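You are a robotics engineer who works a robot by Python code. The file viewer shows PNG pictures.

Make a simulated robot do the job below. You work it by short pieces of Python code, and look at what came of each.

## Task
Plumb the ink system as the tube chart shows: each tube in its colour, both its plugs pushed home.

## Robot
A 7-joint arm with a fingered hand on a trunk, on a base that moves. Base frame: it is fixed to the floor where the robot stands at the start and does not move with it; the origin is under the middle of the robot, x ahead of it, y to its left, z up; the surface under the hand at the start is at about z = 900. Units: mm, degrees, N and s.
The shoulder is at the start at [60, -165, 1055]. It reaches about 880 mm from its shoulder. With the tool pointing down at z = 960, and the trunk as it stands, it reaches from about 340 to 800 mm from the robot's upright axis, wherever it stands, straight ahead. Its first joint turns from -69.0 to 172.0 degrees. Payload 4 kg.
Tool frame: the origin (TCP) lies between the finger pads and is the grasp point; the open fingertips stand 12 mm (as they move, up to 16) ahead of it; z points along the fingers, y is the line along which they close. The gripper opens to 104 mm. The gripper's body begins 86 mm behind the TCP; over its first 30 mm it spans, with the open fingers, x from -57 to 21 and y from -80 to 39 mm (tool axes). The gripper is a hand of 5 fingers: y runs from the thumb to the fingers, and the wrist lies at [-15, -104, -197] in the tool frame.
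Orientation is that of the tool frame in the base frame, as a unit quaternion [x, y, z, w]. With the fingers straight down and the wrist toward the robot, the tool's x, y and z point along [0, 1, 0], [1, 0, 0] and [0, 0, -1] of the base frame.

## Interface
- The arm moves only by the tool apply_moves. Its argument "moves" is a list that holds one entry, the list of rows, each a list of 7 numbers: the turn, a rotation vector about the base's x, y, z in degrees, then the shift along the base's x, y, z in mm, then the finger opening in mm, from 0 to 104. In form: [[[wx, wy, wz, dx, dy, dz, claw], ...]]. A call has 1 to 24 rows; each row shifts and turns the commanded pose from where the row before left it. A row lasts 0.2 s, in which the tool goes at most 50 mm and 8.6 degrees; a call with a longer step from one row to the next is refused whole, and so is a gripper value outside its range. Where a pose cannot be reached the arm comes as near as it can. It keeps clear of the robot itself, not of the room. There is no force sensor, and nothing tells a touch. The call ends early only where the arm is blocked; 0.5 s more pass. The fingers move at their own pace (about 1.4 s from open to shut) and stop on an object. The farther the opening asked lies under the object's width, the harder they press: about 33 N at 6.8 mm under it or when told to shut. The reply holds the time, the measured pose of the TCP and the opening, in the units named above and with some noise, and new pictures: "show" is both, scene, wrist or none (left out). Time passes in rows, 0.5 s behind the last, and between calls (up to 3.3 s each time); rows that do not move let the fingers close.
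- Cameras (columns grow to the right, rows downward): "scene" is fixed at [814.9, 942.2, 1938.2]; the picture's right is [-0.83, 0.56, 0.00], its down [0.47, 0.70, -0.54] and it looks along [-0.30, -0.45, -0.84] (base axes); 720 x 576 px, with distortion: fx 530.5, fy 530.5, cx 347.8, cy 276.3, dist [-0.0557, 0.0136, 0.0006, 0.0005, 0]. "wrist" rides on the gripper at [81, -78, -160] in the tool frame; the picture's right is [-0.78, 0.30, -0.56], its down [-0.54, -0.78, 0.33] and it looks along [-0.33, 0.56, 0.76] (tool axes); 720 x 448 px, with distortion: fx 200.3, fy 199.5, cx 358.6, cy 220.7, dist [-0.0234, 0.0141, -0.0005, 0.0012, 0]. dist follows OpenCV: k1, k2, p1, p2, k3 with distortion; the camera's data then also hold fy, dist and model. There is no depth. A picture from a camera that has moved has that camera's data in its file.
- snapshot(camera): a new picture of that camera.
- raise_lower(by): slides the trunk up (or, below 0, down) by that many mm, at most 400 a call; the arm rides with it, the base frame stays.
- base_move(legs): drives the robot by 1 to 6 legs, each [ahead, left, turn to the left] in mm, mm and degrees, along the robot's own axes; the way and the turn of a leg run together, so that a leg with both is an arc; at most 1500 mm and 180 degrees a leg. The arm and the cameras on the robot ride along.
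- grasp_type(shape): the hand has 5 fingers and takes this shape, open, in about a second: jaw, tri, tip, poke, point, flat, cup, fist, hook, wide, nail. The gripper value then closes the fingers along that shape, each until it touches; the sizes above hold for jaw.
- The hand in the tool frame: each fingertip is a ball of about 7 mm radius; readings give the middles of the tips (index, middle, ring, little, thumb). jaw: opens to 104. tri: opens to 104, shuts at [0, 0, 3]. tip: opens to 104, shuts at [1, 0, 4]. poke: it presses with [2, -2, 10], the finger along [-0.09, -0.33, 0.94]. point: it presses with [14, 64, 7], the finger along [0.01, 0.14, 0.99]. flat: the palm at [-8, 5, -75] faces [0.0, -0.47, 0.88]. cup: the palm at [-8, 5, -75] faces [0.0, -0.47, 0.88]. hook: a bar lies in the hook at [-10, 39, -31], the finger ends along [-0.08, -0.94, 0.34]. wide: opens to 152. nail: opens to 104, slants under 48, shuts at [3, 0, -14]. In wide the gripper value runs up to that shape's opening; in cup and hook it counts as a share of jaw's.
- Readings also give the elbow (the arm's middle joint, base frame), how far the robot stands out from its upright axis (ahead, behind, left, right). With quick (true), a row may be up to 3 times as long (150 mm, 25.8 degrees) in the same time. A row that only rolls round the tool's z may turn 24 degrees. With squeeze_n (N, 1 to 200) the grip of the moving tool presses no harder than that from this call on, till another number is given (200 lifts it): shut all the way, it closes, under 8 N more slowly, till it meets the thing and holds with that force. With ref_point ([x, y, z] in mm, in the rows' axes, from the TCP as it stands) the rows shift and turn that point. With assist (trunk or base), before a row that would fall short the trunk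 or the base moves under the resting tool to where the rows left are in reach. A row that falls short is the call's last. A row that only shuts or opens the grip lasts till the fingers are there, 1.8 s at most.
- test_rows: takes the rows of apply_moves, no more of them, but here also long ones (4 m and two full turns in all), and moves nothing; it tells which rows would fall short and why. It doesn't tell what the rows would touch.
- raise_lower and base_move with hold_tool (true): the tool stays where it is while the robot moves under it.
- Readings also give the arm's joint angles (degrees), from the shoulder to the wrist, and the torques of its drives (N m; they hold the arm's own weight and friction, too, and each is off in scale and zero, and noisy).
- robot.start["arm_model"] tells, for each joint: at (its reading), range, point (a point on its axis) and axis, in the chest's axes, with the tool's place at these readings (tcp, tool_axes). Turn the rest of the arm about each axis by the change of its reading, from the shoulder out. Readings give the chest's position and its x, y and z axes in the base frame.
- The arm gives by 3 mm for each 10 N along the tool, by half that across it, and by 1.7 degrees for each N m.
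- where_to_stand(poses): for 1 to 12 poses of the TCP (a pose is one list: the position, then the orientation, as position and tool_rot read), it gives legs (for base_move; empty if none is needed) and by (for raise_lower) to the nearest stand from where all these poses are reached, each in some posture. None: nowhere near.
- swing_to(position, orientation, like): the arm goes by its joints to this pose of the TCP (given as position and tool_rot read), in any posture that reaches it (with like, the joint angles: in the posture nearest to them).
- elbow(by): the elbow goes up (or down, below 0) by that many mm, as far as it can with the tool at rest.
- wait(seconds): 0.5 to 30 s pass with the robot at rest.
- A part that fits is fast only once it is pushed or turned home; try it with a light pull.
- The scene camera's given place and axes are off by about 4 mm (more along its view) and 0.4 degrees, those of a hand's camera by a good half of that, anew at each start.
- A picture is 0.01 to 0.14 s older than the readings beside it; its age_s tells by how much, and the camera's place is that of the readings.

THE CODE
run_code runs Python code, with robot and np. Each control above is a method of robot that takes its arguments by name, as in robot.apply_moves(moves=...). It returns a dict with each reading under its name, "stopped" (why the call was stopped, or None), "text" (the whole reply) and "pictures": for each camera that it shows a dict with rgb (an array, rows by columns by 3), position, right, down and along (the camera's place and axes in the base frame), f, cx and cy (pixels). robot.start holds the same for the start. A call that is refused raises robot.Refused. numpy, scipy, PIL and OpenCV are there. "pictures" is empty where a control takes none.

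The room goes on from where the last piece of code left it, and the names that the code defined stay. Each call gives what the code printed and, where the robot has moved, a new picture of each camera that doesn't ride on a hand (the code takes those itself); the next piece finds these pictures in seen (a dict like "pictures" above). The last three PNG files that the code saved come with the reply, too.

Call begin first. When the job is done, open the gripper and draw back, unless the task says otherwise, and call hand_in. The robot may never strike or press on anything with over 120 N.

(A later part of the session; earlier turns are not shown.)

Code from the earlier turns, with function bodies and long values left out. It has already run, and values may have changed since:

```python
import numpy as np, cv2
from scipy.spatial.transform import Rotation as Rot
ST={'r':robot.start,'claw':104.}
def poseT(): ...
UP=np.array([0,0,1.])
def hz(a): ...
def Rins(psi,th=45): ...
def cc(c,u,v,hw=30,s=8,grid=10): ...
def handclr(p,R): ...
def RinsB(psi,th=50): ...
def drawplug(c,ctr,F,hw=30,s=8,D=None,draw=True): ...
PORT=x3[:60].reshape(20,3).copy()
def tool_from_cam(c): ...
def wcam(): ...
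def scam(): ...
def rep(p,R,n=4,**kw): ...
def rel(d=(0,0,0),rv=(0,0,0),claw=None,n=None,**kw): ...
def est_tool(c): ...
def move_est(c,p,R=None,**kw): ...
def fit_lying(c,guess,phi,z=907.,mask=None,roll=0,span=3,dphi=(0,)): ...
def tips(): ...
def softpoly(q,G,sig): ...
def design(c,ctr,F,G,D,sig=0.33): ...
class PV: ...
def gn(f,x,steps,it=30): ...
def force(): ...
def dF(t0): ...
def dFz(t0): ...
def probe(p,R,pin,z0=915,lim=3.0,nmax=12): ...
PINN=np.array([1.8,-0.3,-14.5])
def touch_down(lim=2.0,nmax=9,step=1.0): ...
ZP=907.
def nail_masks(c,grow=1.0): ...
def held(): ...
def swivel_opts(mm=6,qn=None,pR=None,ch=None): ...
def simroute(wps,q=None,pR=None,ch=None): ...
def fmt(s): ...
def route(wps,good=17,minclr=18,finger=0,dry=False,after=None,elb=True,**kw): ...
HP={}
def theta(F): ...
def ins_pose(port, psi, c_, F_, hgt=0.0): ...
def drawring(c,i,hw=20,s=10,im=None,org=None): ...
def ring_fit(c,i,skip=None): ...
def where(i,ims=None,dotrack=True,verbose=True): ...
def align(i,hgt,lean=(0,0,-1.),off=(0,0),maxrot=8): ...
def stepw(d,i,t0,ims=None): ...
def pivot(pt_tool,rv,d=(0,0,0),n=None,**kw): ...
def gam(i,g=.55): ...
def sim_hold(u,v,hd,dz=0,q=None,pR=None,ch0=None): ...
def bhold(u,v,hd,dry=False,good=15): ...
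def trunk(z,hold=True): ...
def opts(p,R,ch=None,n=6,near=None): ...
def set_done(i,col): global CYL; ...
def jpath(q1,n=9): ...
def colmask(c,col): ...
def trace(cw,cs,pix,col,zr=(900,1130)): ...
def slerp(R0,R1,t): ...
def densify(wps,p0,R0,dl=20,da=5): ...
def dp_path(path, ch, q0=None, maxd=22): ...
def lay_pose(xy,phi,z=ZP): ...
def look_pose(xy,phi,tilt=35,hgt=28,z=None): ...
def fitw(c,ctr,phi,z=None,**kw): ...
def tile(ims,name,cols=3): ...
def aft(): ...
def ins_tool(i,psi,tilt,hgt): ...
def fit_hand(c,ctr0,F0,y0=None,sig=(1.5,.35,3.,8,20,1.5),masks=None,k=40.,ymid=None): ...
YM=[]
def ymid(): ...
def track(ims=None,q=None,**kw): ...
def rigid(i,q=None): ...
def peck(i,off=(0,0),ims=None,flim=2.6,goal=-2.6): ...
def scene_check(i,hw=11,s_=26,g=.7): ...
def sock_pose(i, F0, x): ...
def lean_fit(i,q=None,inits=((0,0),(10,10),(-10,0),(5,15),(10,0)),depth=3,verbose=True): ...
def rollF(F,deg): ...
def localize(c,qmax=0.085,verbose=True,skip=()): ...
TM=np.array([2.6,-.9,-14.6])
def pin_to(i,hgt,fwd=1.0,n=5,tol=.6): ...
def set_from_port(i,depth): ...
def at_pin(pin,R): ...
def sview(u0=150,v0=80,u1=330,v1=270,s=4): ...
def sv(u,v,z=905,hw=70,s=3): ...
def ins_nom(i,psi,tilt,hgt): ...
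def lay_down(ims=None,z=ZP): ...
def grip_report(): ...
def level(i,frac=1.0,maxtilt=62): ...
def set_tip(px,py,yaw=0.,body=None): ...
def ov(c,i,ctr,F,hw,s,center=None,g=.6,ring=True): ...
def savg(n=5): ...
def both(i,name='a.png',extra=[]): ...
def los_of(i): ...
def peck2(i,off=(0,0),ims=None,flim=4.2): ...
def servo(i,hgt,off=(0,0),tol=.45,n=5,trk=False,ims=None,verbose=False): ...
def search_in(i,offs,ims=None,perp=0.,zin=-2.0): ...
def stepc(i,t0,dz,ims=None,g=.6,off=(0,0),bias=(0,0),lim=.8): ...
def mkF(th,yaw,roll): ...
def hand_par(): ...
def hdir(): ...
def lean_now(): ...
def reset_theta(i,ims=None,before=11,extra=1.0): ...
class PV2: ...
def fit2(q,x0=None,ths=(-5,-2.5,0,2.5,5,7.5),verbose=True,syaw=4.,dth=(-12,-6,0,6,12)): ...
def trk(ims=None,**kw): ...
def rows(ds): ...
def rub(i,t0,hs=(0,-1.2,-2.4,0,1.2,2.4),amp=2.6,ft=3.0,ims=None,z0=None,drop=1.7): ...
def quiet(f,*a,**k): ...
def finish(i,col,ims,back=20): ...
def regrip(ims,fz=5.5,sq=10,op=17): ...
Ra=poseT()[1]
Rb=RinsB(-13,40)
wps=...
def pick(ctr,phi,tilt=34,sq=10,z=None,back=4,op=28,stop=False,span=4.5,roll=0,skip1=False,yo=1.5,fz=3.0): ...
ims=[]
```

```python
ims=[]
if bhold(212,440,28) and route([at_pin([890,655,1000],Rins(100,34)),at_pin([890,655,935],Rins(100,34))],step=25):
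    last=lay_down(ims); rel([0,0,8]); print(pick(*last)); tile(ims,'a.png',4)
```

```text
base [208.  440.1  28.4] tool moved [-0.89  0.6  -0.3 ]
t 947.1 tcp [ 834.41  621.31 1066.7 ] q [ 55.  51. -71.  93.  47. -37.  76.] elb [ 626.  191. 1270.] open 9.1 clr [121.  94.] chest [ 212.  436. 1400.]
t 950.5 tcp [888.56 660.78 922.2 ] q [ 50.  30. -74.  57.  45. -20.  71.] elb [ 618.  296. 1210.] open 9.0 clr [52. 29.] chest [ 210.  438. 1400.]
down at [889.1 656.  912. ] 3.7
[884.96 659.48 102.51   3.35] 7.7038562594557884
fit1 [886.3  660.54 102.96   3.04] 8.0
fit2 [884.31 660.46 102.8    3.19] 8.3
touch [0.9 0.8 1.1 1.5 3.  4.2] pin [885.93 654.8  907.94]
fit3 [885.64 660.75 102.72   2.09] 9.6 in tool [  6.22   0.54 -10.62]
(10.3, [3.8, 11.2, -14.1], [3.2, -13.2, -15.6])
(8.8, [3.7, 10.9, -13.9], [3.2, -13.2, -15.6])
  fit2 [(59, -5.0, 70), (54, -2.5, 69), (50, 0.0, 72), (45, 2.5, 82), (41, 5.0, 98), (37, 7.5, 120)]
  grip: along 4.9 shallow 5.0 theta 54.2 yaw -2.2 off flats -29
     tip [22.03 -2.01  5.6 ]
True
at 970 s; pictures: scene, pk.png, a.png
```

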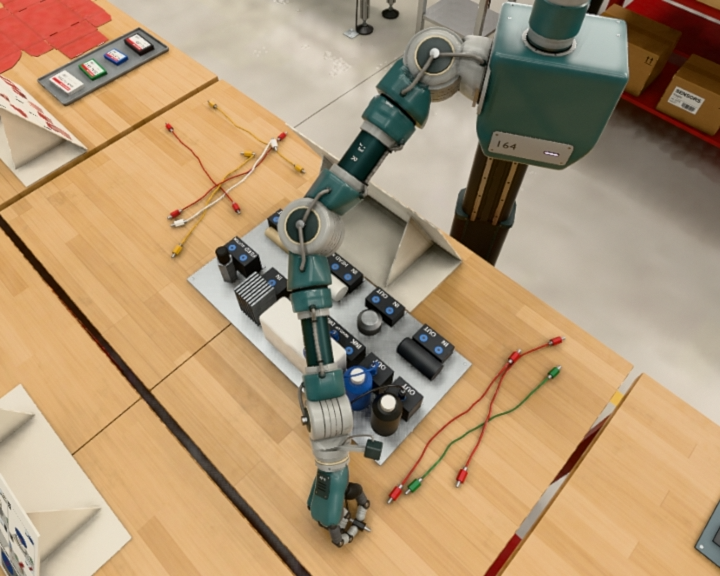

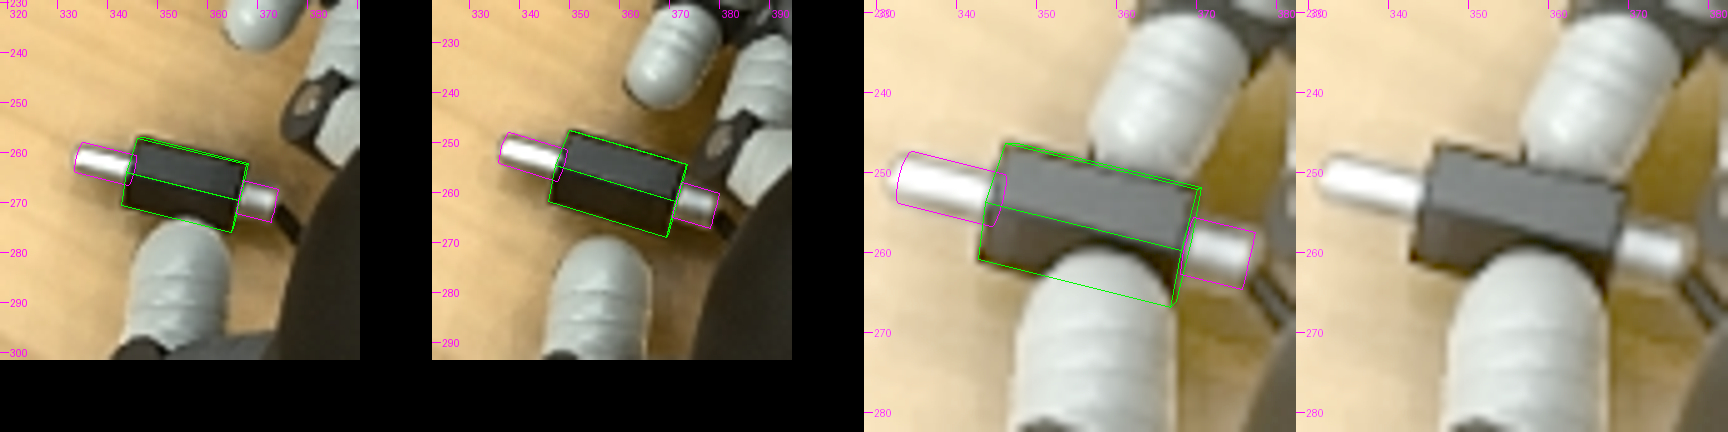

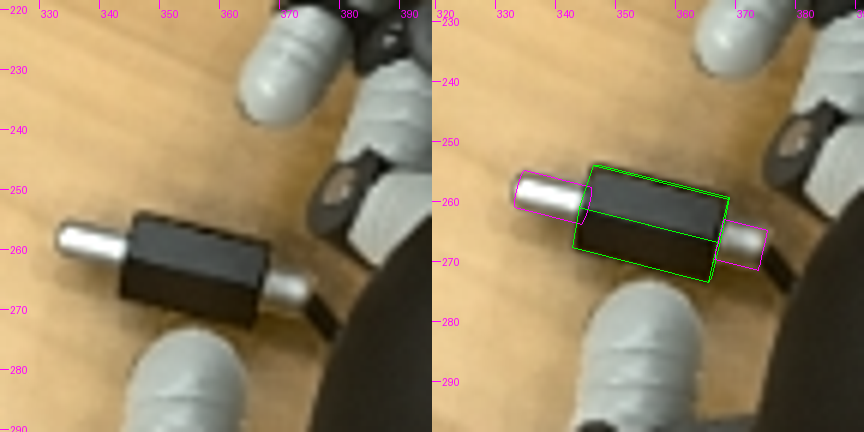

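```python
ok=route([at_pin([880,640,990],Rins(100,34)),at_pin([840,610,1080],Rins(100,34))],step=20) and bhold(210,280,14)
ims=[]; trk(ims); tile(ims,'a.png',4)
Ra=poseT()[1]; Rb=RinsB(-13,36)
wps=[at_pin([770,610,1150],slerp(Ra,Rb,.3)),at_pin([690,580,1165],slerp(Ra,Rb,.65)),at_pin([650,500,1140],Rb),at_pin([650,432,1070],Rb),ins_tool(2,-13,48,28),ins_tool(2,-13,58,10)]
for k in range(1,7): print(fmt(simroute(wps[:k])))
```

```text
t 974.0 tcp [ 840.36  616.22 1064.9 ] q [ 51.  50. -66.  94.  40. -41.  83.] elb [ 621.  188. 1264.] open 8.7 clr [111.  97.] chest [ 212.  436. 1399.]
base [206.2 279.7  13.5] tool moved [ 2.48 -1.77  1.3 ]
t 980.3 tcp [ 842.84  614.45 1066.2 ] q [ 63.   5. -74.  60.  39. -42.  77.] elb [ 605.  193. 1249.] open 8.5 clr [94. 98.] chest [ 213.  280. 1400.]
  fit2 [(69, -5.0, 107), (65, -2.5, 95), (60, 0.0, 94), (55, 2.5, 96), (50, 5.0, 108), (45, 7.5, 126)]
  grip: along 4.8 shallow 5.5 theta 60.4 yaw 0.1 off flats -29
     tip [23.77 -1.63  3.79]
q[ 72.   9. -81.  80.  37. -57.  68.] clr 102 fing 96 marg 30 j6 46 err 0.0 score 23.4
q[ 80.  11. -91.  99.  35. -68.  55.] clr 102 fing 96 marg 30 j6 46 err 0.0 score 23.4
q[  85.   18. -104.  117.   27.  -71.   40.] clr 42 fing 96 marg 27 j6 46 err 0.0 score 19.9
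q[  79.   28. -112.  121.   13.  -67.   43.] clr 13 fing 62 marg 23 j6 46 err 0.0 score 6.8
q[  72.   24. -118.  114.   -4.  -72.   45.] clr 13 fing 13 marg 23 j6 46 err 0.0 score 6.8
q[  67.   20. -122.  110.  -14.  -80.   44.] clr 13 fing 7 marg 23 j6 46 err 0.1 score 6.7
at 980 s; pictures: scene, a.png
```

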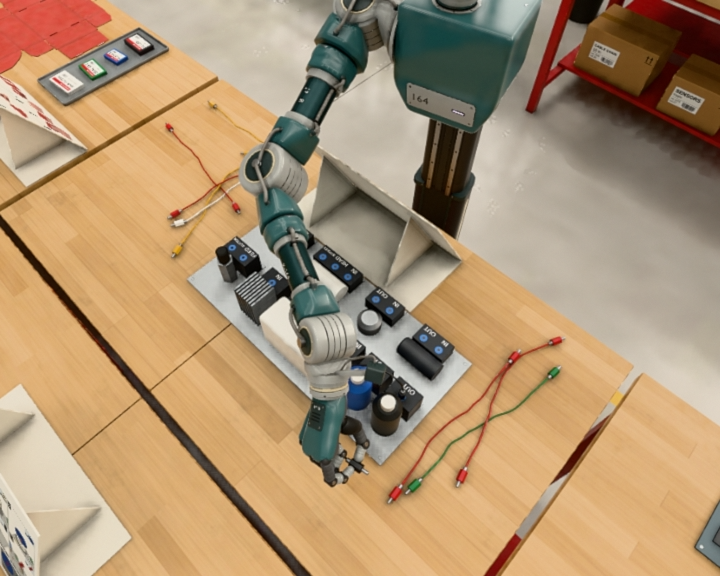

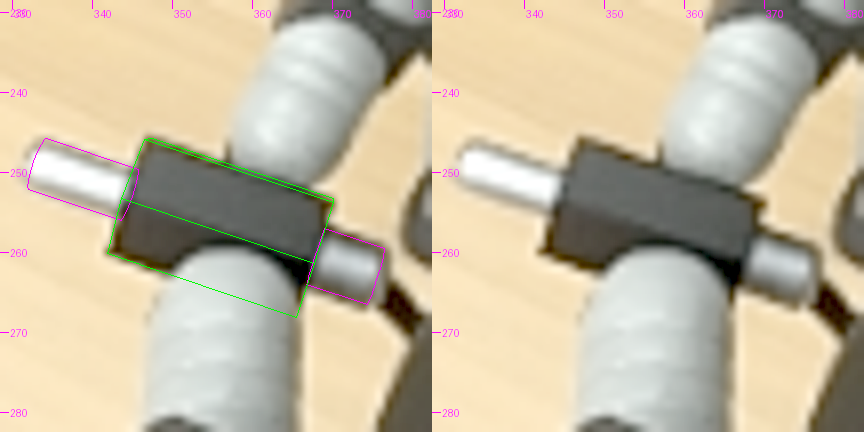

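```python
Rb=RinsB(-3,26)
wps=[at_pin([770,610,1150],slerp(Ra,Rb,.3)),at_pin([690,580,1165],slerp(Ra,Rb,.65)),at_pin([652,500,1140],Rb),at_pin([652,432,1065],Rb),at_pin([655,430,1018],RinsB(-8,42)),ins_tool(2,-12,54,18)]
for k in range(3,7): print(fmt(simroute(wps[:k])))
s=simroute(wps); im2=[]; ims=[]
if s['clr']>17:
    route(wps,step=20,minclr=15,good=8,after=lambda:im2.append(sv(700,500,1000,hw=100,s=2)))
    trk(ims); print(rigid(2),lean_now()); tile(ims+[gam(cc(wcam(),360,235,108,2),.7)],'a.png',4); tile(im2,'b.png',3)
```

```text
q[  85.   24. -100.  114.   41.  -55.   25.] clr 80 fing 96 marg 30 j6 44 err 0.0 score 23.4
q[  76.   35. -106.  118.   28.  -48.   26.] clr 42 fing 60 marg 26 j6 44 err 0.0 score 20.1
q[  64.   30. -107.  116.   -1.  -62.   33.] clr 32 fing 20 marg 26 j6 44 err 0.1 score 15.5
q[  60.   26. -110.  112.  -14.  -73.   34.] clr 23 fing 8 marg 26 j6 44 err 0.1 score 11.1
t 991.2 tcp [ 676.42  429.97 1003.6 ] q [  60.   25. -109.  112.  -14.  -73.   34.] elb [ 598.   69. 1234.] open 9.2 clr [21. 10.] chest [ 210.  279. 1400.]
  fit2 [(73, -5.0, 89), (69, -2.5, 86), (63, 0.0, 93), (58, 2.5, 96), (53, 5.0, 99), (48, 7.5, 105)]
  grip: along 3.5 shallow 5.7 theta 68.9 yaw -2.5 off flats 29
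     tip [24.93 -2.46  0.33]
[-5.11  0.8  17.82] 15.06223157914052
at 991 s; pictures: scene, a.png, b.png
```

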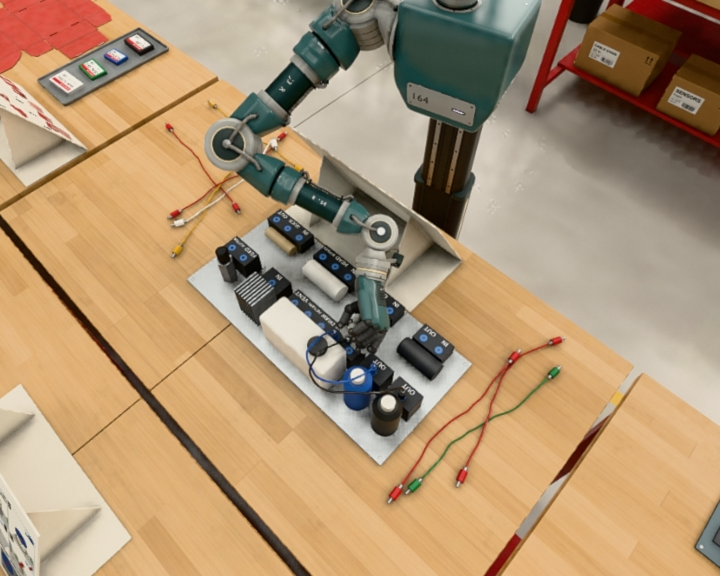

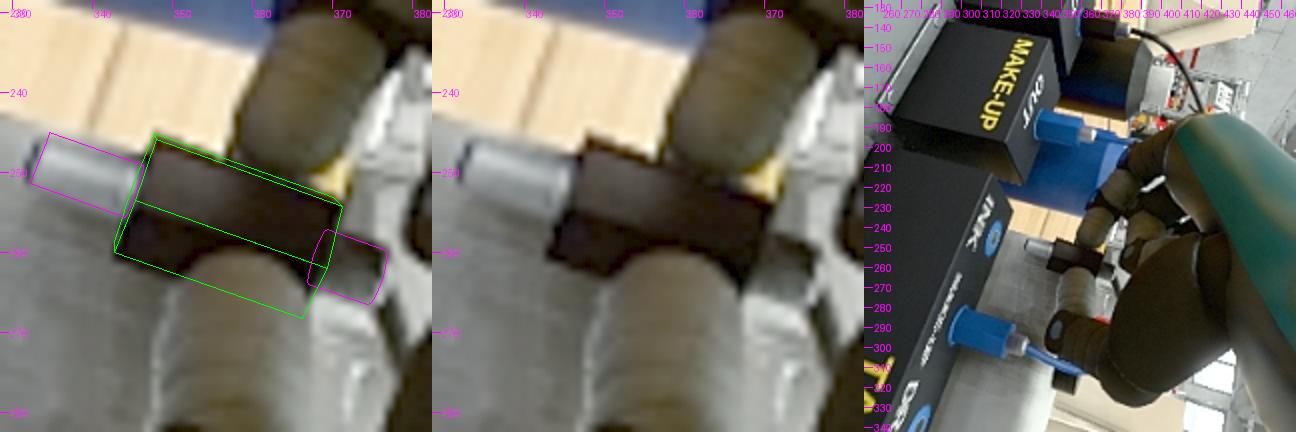

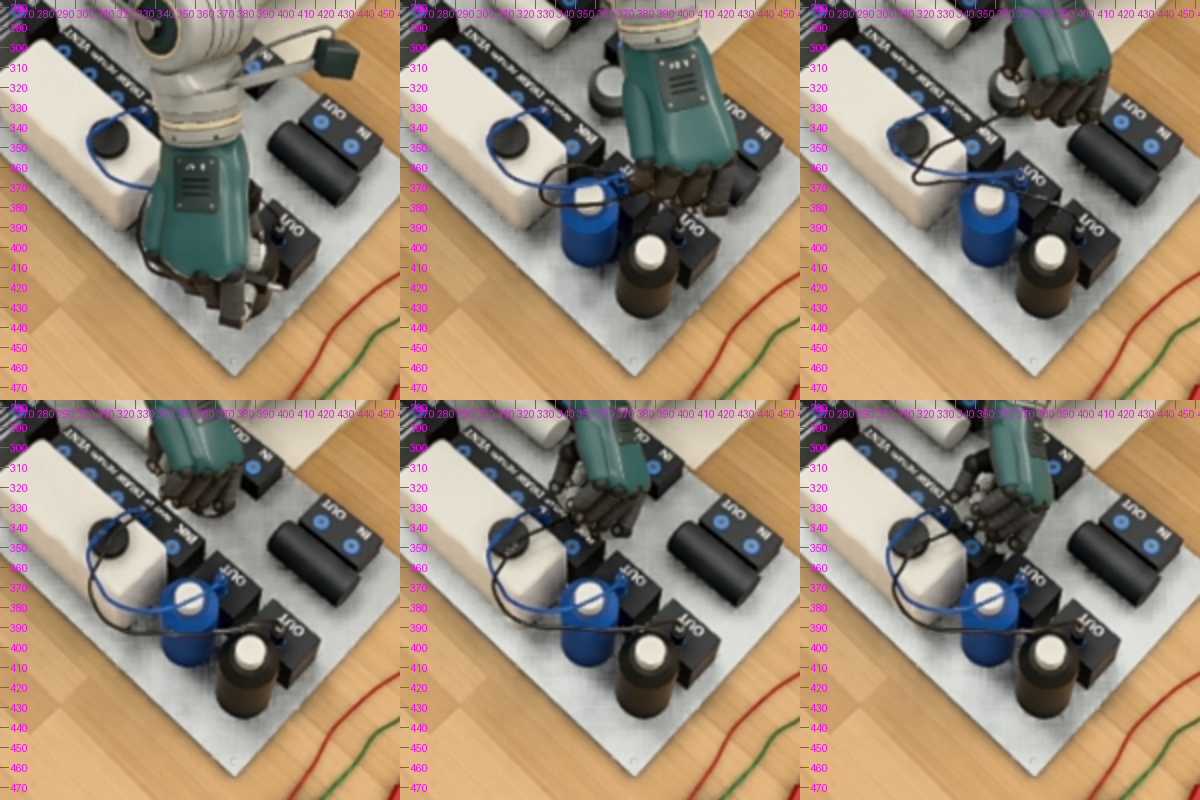

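```python
def clr_at(i,psi,tl,hs=(8,0,-11)):
    for h in hs:
        b,c=handclr(*ins_tool(i,psi,tl,h)); print('  ',psi,tl,h,'fing',b[:17].round().astype(int).tolist(),'rest',b[17:].min().round(),'chart',c.min().round(),np.argmin(c))
clr_at(2,-12,60); clr_at(2,-9,60)
```

```text
-12 60 8 fing [5, 12, 15, 16, 34, 25, 19, 34, 50, 49, 65, 52, 8, 32, 39, 58, 56] rest 50.0 chart 16.0 22
   -12 60 0 fing [5, 12, 14, 9, 29, 21, 16, 28, 42, 42, 59, 47, 3, 27, 34, 53, 52] rest 43.0 chart 15.0 22
   -12 60 -11 fing [5, 6, 9, 1, 23, 16, 14, 20, 33, 33, 50, 38, 1, 22, 27, 44, 42] rest 33.0 chart 12.0 22
   -9 60 8 fing [6, 11, 16, 17, 36, 26, 20, 35, 50, 50, 66, 53, 7, 31, 38, 57, 57] rest 49.0 chart 13.0 22
   -9 60 0 fing [6, 11, 14, 11, 31, 22, 16, 29, 43, 42, 59, 48, 1, 26, 33, 52, 52] rest 41.0 chart 11.0 22
   -9 60 -11 fing [6, 6, 9, 4, 24, 17, 15, 21, 33, 33, 51, 40, -1, 20, 26, 44, 42] rest 32.0 chart 8.0 22
at 991 s; pictures: none, as the robot has not moved
```

```python
def enter(i,ims,psi=None,tl=None,fit=True,hs=(0,-1.3,1.3,-2.6,2.6)):
    if psi is not None:
        move_est(wcam(),*ins_tool(i,psi,tl,10)); rel()
    servo(i,7,tol=.9,n=4)
    if fit: trk(ims)
    print('  ',rigid(i),'lean',round(lean_now(),1))
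    d,f=peck2(i,(0,0),ims,flim=2.8)
    if d[2]<-2.8: print('IN by peck'); return True
    return rub(i,HP['t0'],hs=hs,ims=ims,z0=min(d[2]+(f-3)*.3,-.4))
ims=[]; print(enter(2,ims,-13,59)); tile(ims,'a.png',4)
```

```text
fit2 [(86, -5.0, 139), (80, -2.5, 130), (74, 0.0, 120), (70, 2.5, 117), (65, 5.0, 122), (60, 7.5, 128)]
  grip: along 4.0 shallow 3.1 theta 71.1 yaw 2.1 off flats -27
     tip [26.78 -0.8  -2.79]
   [-3.07  2.52  6.41] lean 12.0
  peck: contact los 0.7 perp 0.0 z 1.0 | end z 1.0 F 3.1
  rub h 0.0 (at -0.4, y -0.5) z 0.8 F 4.2
  rub h -1.3 (at -0.4, y 0.4) z 0.6 F 4.2
  rub h 1.3 (at 0.0, y -0.7) z 0.8 F 2.2
  rub h -2.6 (at -1.8, y 0.2) z -0.9 F 1.0
  rub h 2.6 (at -0.9, y 0.2) z -2.4 F 5.0
True
at 1009 s; pictures: scene, a.png
```

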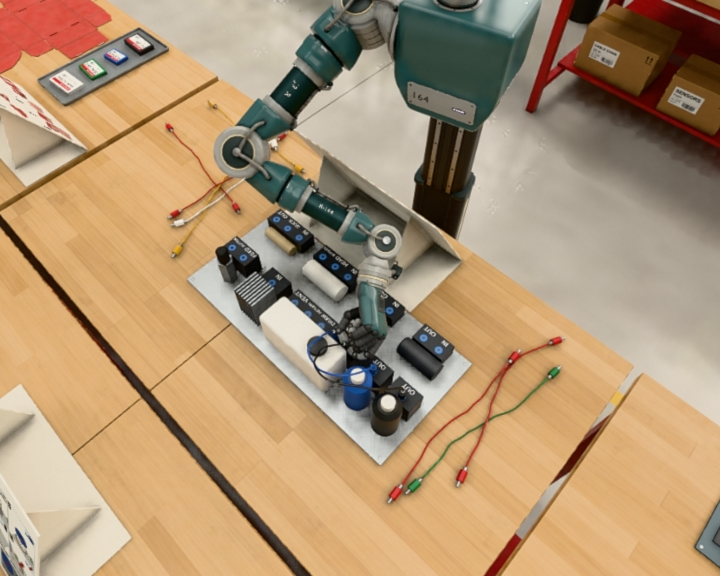

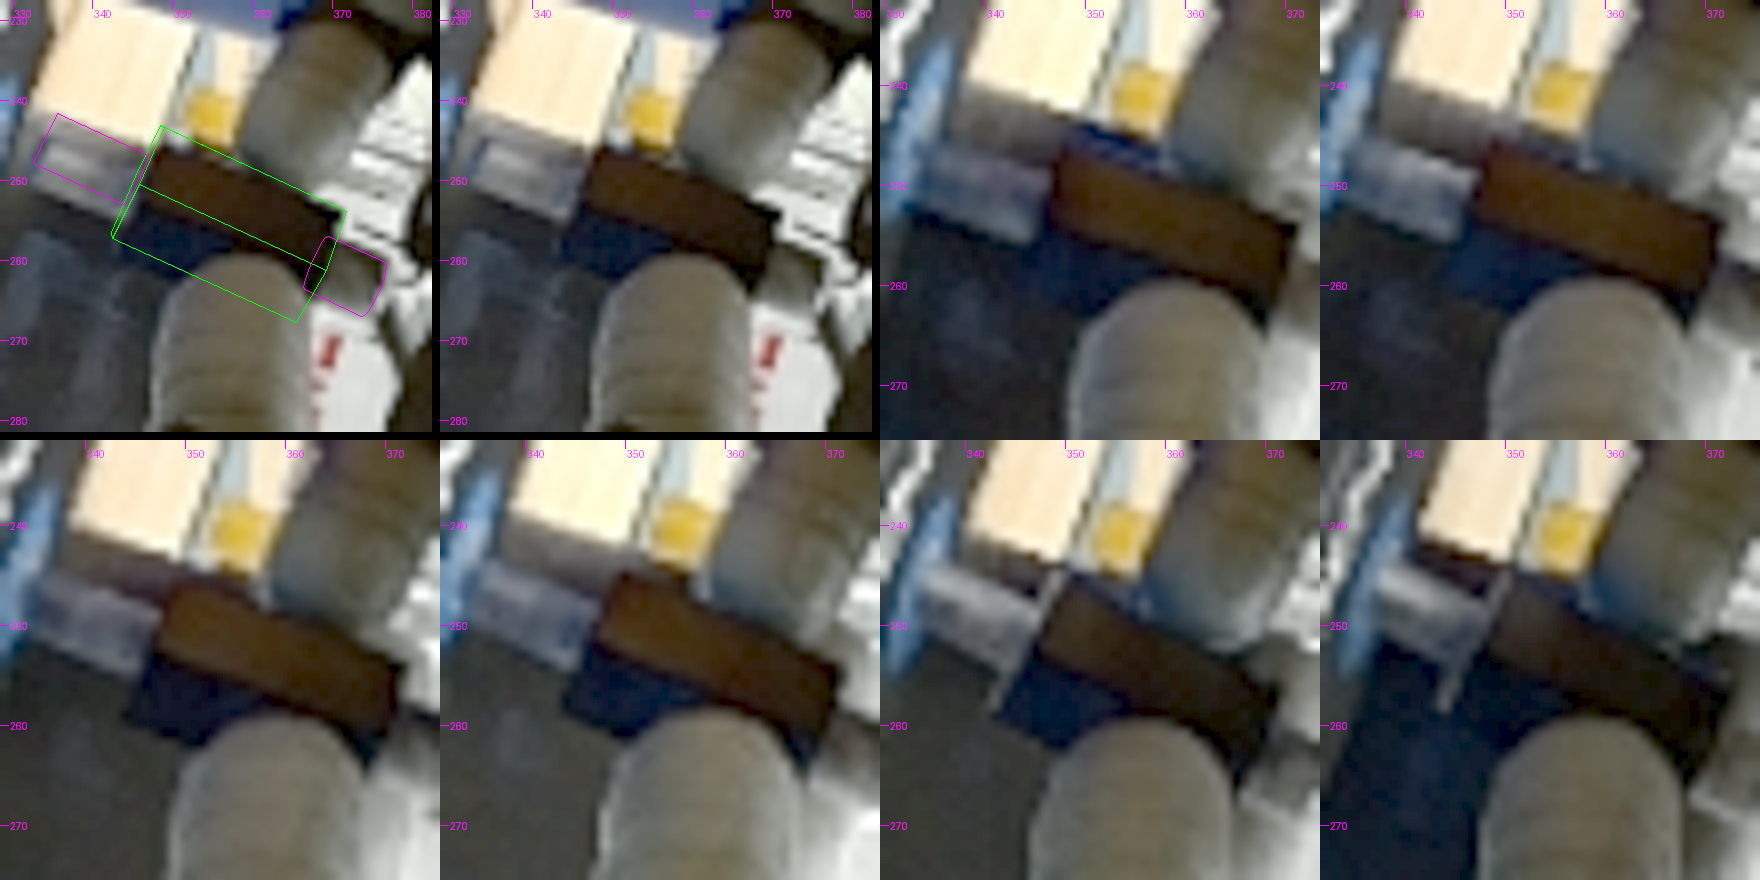

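```python
def upright(i,ims,ft=4.,n=8):
    t0=HP['t0']; rigid(i); f=dFz(t0)
    for k in range(n):
        f,d=stepc(i,t0,round(float(np.clip((f-ft)*.5,-1,.6)),1),ims,g=.6,lim=1.2)
        if np.linalg.norm((HP['p']+HP['R']@HP['c']-PORT[i])[:2])<1: break
HP['c']=np.array([4.4,-1.6,-8.2]); ims=[]; upright(2,ims); tile(ims[-8:],'a.png',4)
```

```text
dz 0.5 F 3.9 z -2.5 off [ 5.9 -1.9] op 9.0 ix 3.3
  dz -0.1 F 3.2 z -3.1 off [ 5.6 -0.8] op 9.0 ix 3.3
  dz -0.4 F 3.0 z -3.2 off [ 5.6 -0.7] op 9.0 ix 3.3
  dz -0.5 F 4.1 z -4.1 off [ 4.7 -0.2] op 8.9 ix 3.3
  dz 0.0 F 4.7 z -4.4 off [ 4.4 -0.1] op 8.8 ix 3.3
  dz 0.3 F 4.1 z -4.3 off [3.6 0.1] op 8.2 ix 3.3
  dz 0.0 F 1.2 z -4.2 off [0.6 0.2] op 7.8 ix 3.1
at 1013 s; pictures: scene, a.png
```

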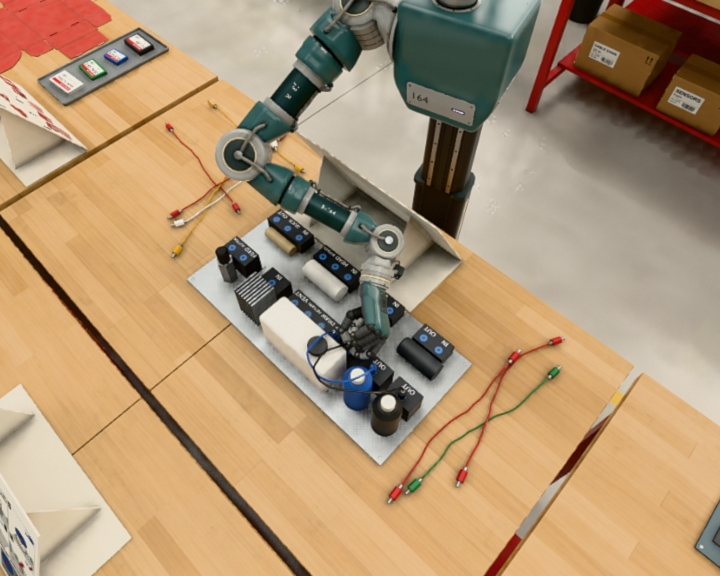

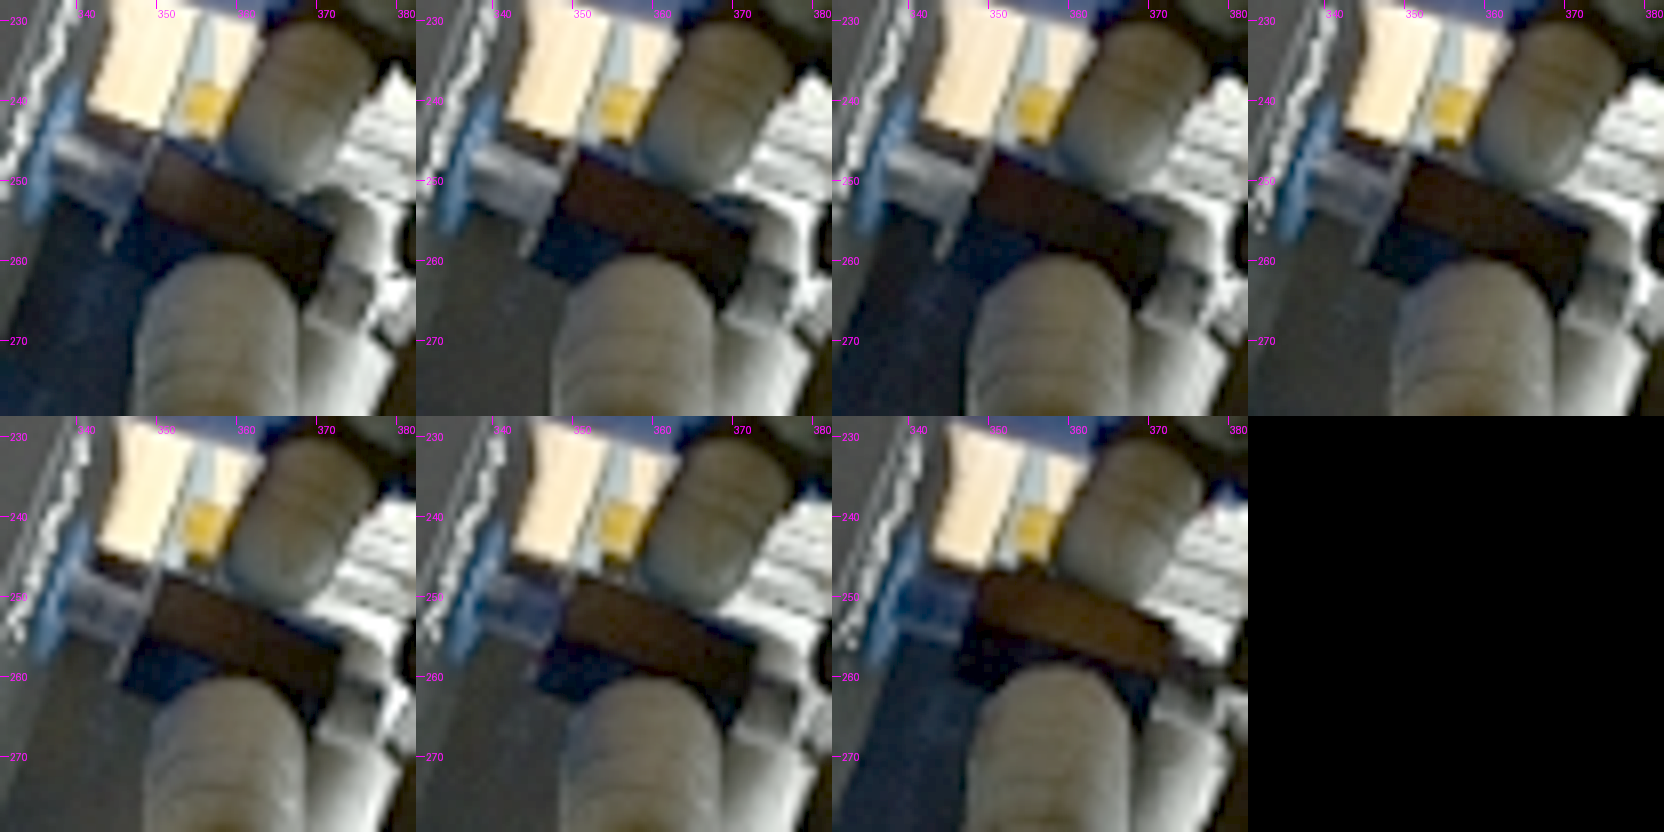

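```python
def push(i,ims,fmax,n=12,off=(0,0),dz=-1.2,sq=None):
    t0=HP['t0']
    if sq: rel(claw=0,squeeze_n=sq,n=1)
    rigid(i)
    for k in range(n):
        f,d=stepc(i,t0,dz,ims,g=.5,bias=(-.05,-.15),off=off)
        if f>fmax or ST['r']['fingertips'][0][0]>7 or ST['r']['opening']<4.5: break
    return f,d
ims=[]; push(2,ims,11.5,off=(0,-.9),sq=12); tile(ims[-8:],'a.png',4)
```

```text
dz -1.2 F 4.5 z -4.5 off [ 1.4 -0.2] op 7.9 ix 3.1
  dz -1.2 F 4.0 z -6.3 off [-0.5 -0.2] op 8.2 ix 3.1
  dz -1.2 F 4.7 z -6.3 off [-0.6 -0.3] op 8.2 ix 3.1
  dz -1.2 F 6.3 z -7.5 off [-0.  -0.6] op 8.4 ix 3.1
  dz -1.2 F 7.1 z -9.2 off [-0.9  0.5] op 8.5 ix 3.1
  dz -1.2 F 8.6 z -9.2 off [ 1.  -1.6] op 8.7 ix 3.1
  dz -1.2 F 9.2 z -10.5 off [ 0.3 -1.3] op 8.8 ix 3.1
  dz -1.2 F 9.8 z -10.6 off [ 0.2 -1.2] op 8.8 ix 3.1
  dz -1.2 F 9.9 z -13.6 off [-1.1 -1.1] op 9.2 ix 3.1
  dz -1.2 F 11.2 z -13.6 off [-1.2 -1.2] op 9.2 ix 3.1
  dz -1.2 F 9.7 z -15.4 off [ 0.2 -1.1] op 9.3 ix 3.1
  dz -1.2 F 10.7 z -15.5 off [ 0.1 -1.1] op 9.3 ix 3.1
at 1020 s; pictures: scene, a.png
```

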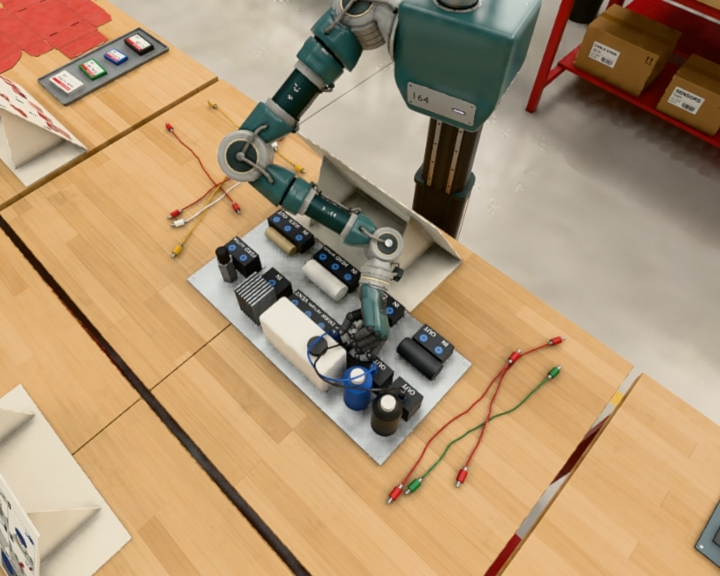

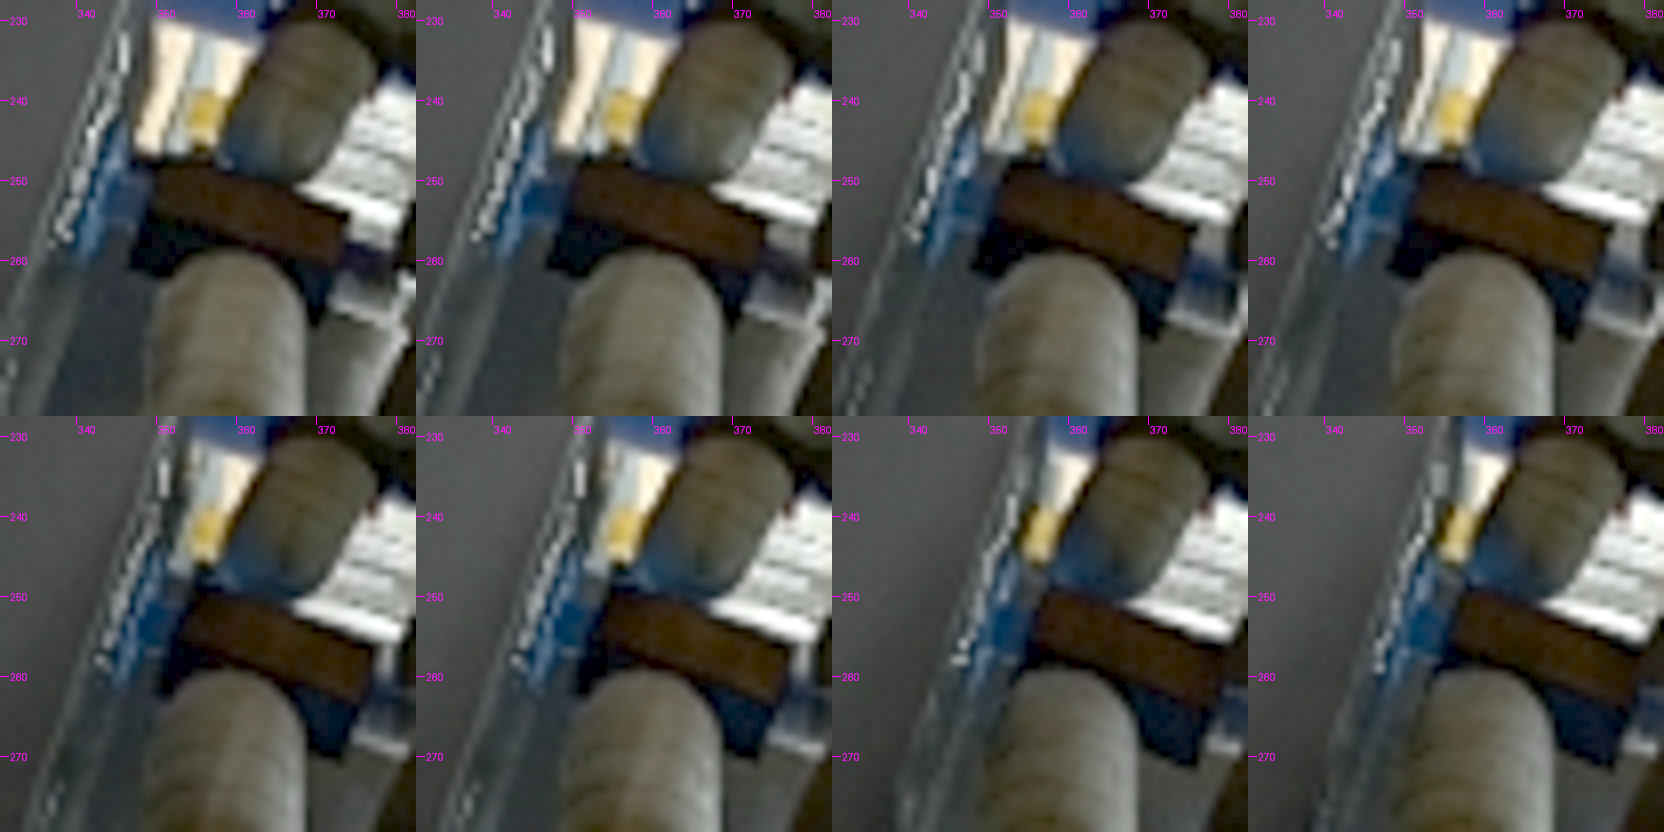

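```python
def resock(i,ims,hgt=18.5,fwd=.5,op=17,sq=17,depth=7.5):
    t0=HP['t0']; f=dFz(t0)
    for k in range(12):
        if f<2.5: break
        f,d=quiet(stepc,i,t0,2.0 if f>6 else 1.0,None,g=.5,bias=(-.05,-.15))
    rel(claw=op,n=2); quiet(pin_to,i,hgt,fwd); p,R=HP['p'],HP['R']; print('  pin at',p+R@TM-PORT[i]); ims.append(gam(cc(HP['ql'],357,254,26,8),.55)); HP['t0']=t0=force()[0]
    rel(claw=0,squeeze_n=sq); rel(n=2); print(tips(),dF(t0).round(1)); set_from_port(i,depth); ims.append(gam(cc(HP['ql'],357,254,26,8),.55))
ims=[]; resock(2,ims); tile(ims,'a.png',4)
```

```text
pin at [-0.27 -0.05 18.33]
(11.1, [2.2, 11.7, -13.7], [4.2, -12.5, -15.6]) [ 2.9 -0.6  0.4]
at 1026 s; pictures: scene, a.png
```

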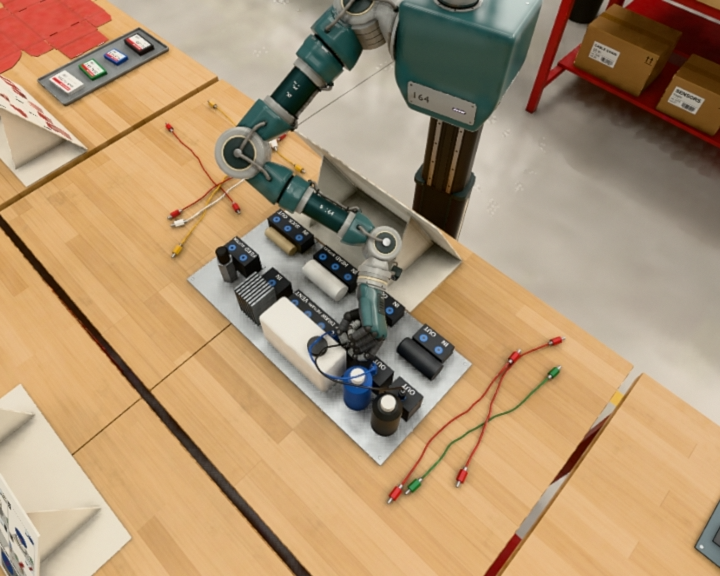

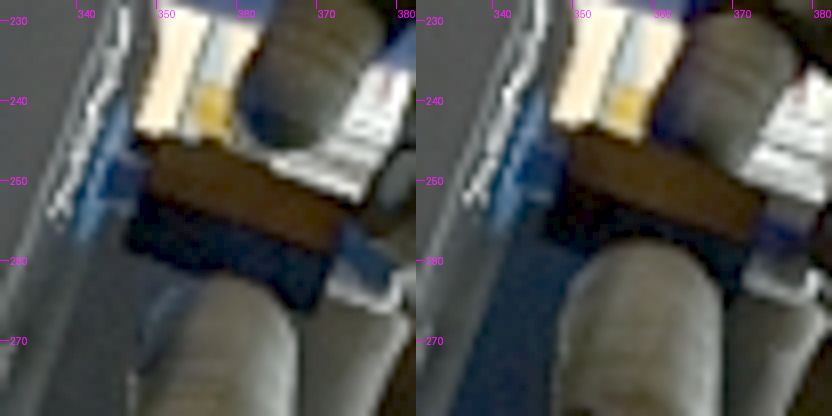

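```python
ims=[]; push(2,ims,19.5,n=16,dz=-1.3); tile(ims[-8:],'a.png',4)
```

```text
dz -1.3 F 2.3 z -7.6 off [-0.3  0.2] op 11.0 ix 2.2
  dz -1.3 F 4.9 z -7.9 off [-0.2  0.2] op 11.1 ix 2.2
  dz -1.3 F 6.3 z -8.0 off [-0.3  0.3] op 11.1 ix 2.2
  dz -1.3 F 8.7 z -8.3 off [-1.   0.7] op 11.1 ix 2.2
  dz -1.3 F 10.1 z -8.8 off [-1.   0.7] op 11.1 ix 2.2
  dz -1.3 F 12.4 z -8.9 off [-0.7  0.2] op 11.1 ix 2.2
  dz -1.3 F 14.6 z -9.7 off [-0.8 -0.1] op 11.1 ix 2.2
  dz -1.3 F 15.1 z -9.8 off [-0.3  0.4] op 11.2 ix 2.2
  dz -1.3 F 18.7 z -10.7 off [-0.9  0.5] op 11.3 ix 3.0
  dz -1.3 F 19.5 z -12.1 off [-0.7  0.3] op 11.7 ix 3.0
at 1031 s; pictures: scene, a.png
```

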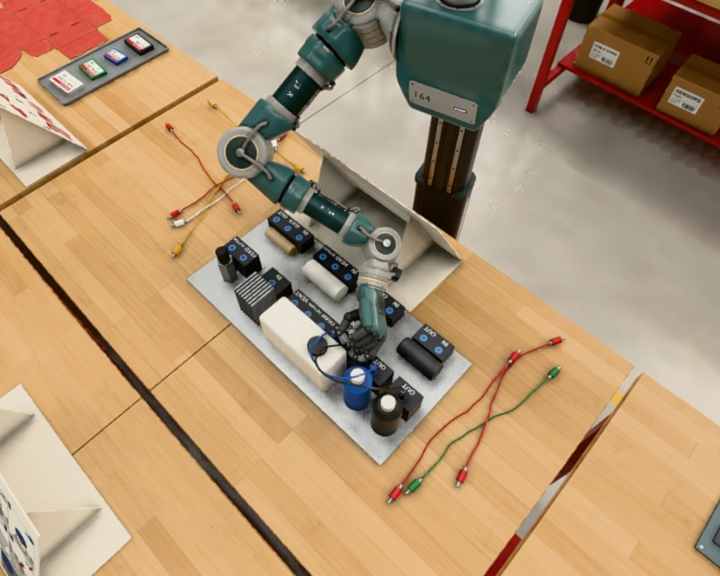

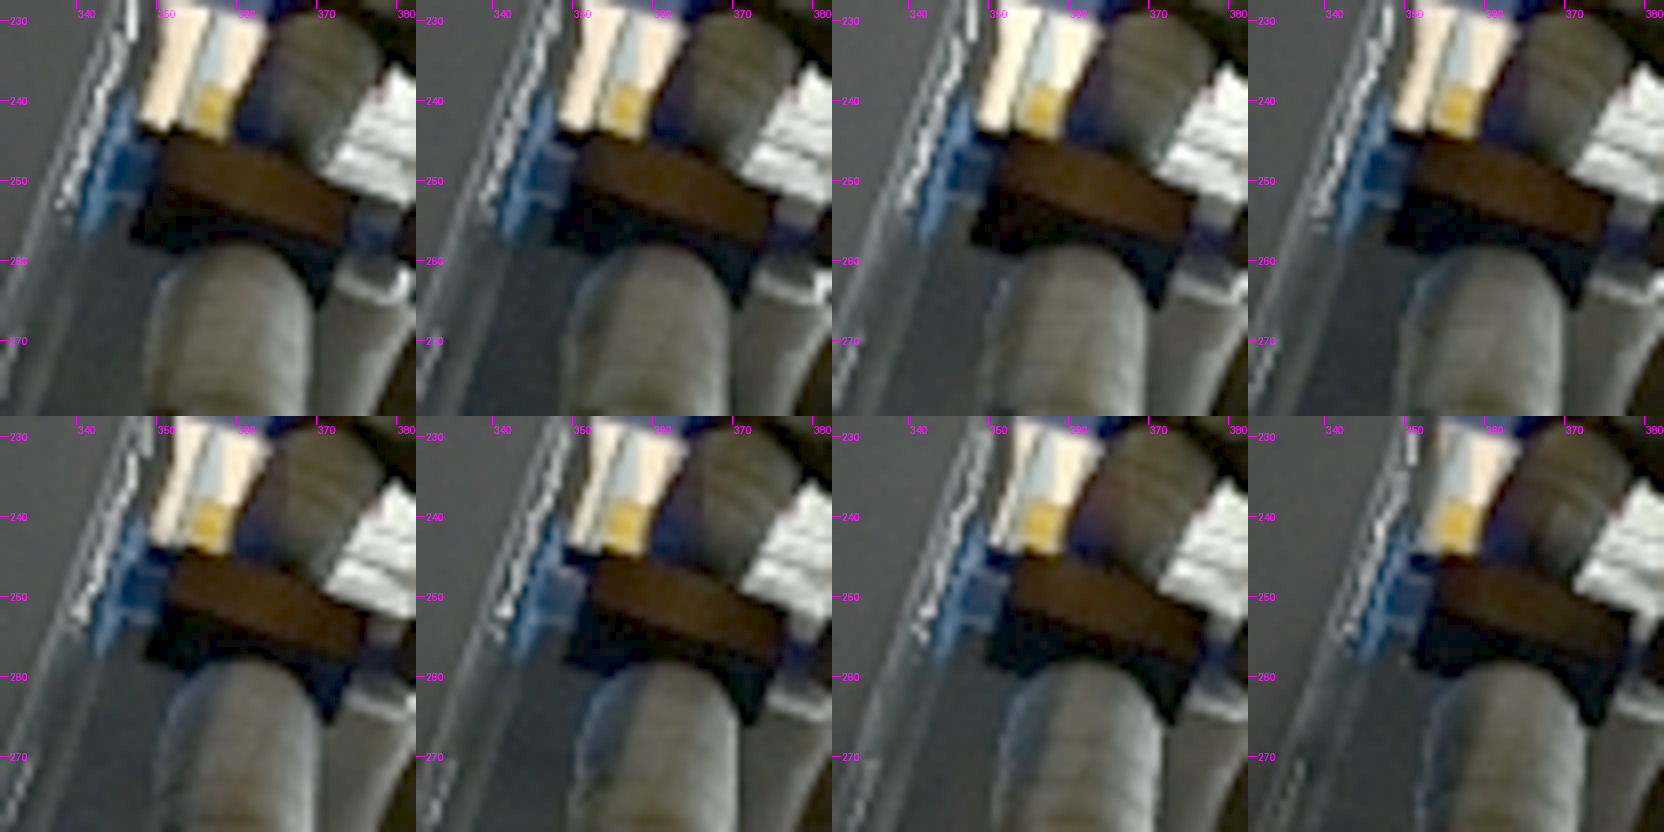

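```python
def wiggle(i,ims,amp=1.3):
    h=hdir(); y=np.cross(UP,h); t0=HP['t0']
    for e in (h,y):
        rows([e*amp,0*e,-2*e*amp,0*e,e*amp]); d=rigid(i); f=dFz(t0); print('  wiggle F %.1f z %.1f'%(f,d[2]),'op',ST['r']['opening'],'ix',ST['r']['fingertips'][0][0]); ims.append(gam(cc(HP['ql'],357,254,26,8),.55))
    return f,d[2]
ims=[]; rel(claw=0,squeeze_n=23,n=1); print(tips()); wiggle(2,ims,1.6); ims.append(gam(cc(wcam(),360,245,104,2),.6)); tile(ims[-8:],'a.png',4)
```

```text
(11.8, [4.0, 11.8, -15.0], [1.3, -12.0, -18.2])
  wiggle F 18.8 z -11.3 op 11.7 ix 4.6
  wiggle F 18.2 z -11.4 op 11.7 ix 4.6
at 1033 s; pictures: scene, a.png
```

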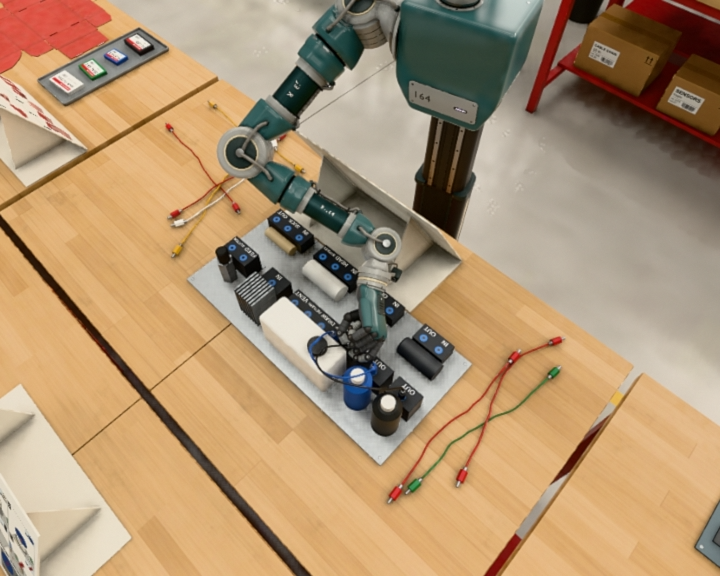

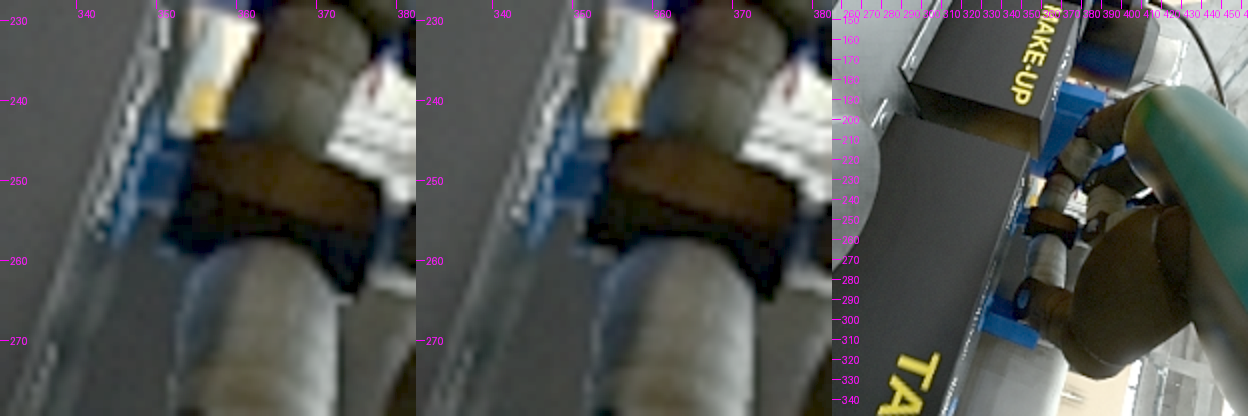

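```python
ims=[]; push(2,ims,25,n=7,dz=-1.0,off=(0,-1.5)); tile(ims[-8:],'a.png',4)
```

```text
dz -1.0 F 20.3 z -11.5 off [-1.1  1.2] op 11.7 ix 4.6
  dz -1.0 F 22.7 z -12.1 off [-0.2  0.5] op 11.7 ix 4.6
  dz -1.0 F 23.1 z -12.3 off [-0.2  0.5] op 11.7 ix 4.6
  dz -1.0 F 26.0 z -12.7 off [-0.7 -0.4] op 11.8 ix 4.4
at 1035 s; pictures: scene, a.png
```

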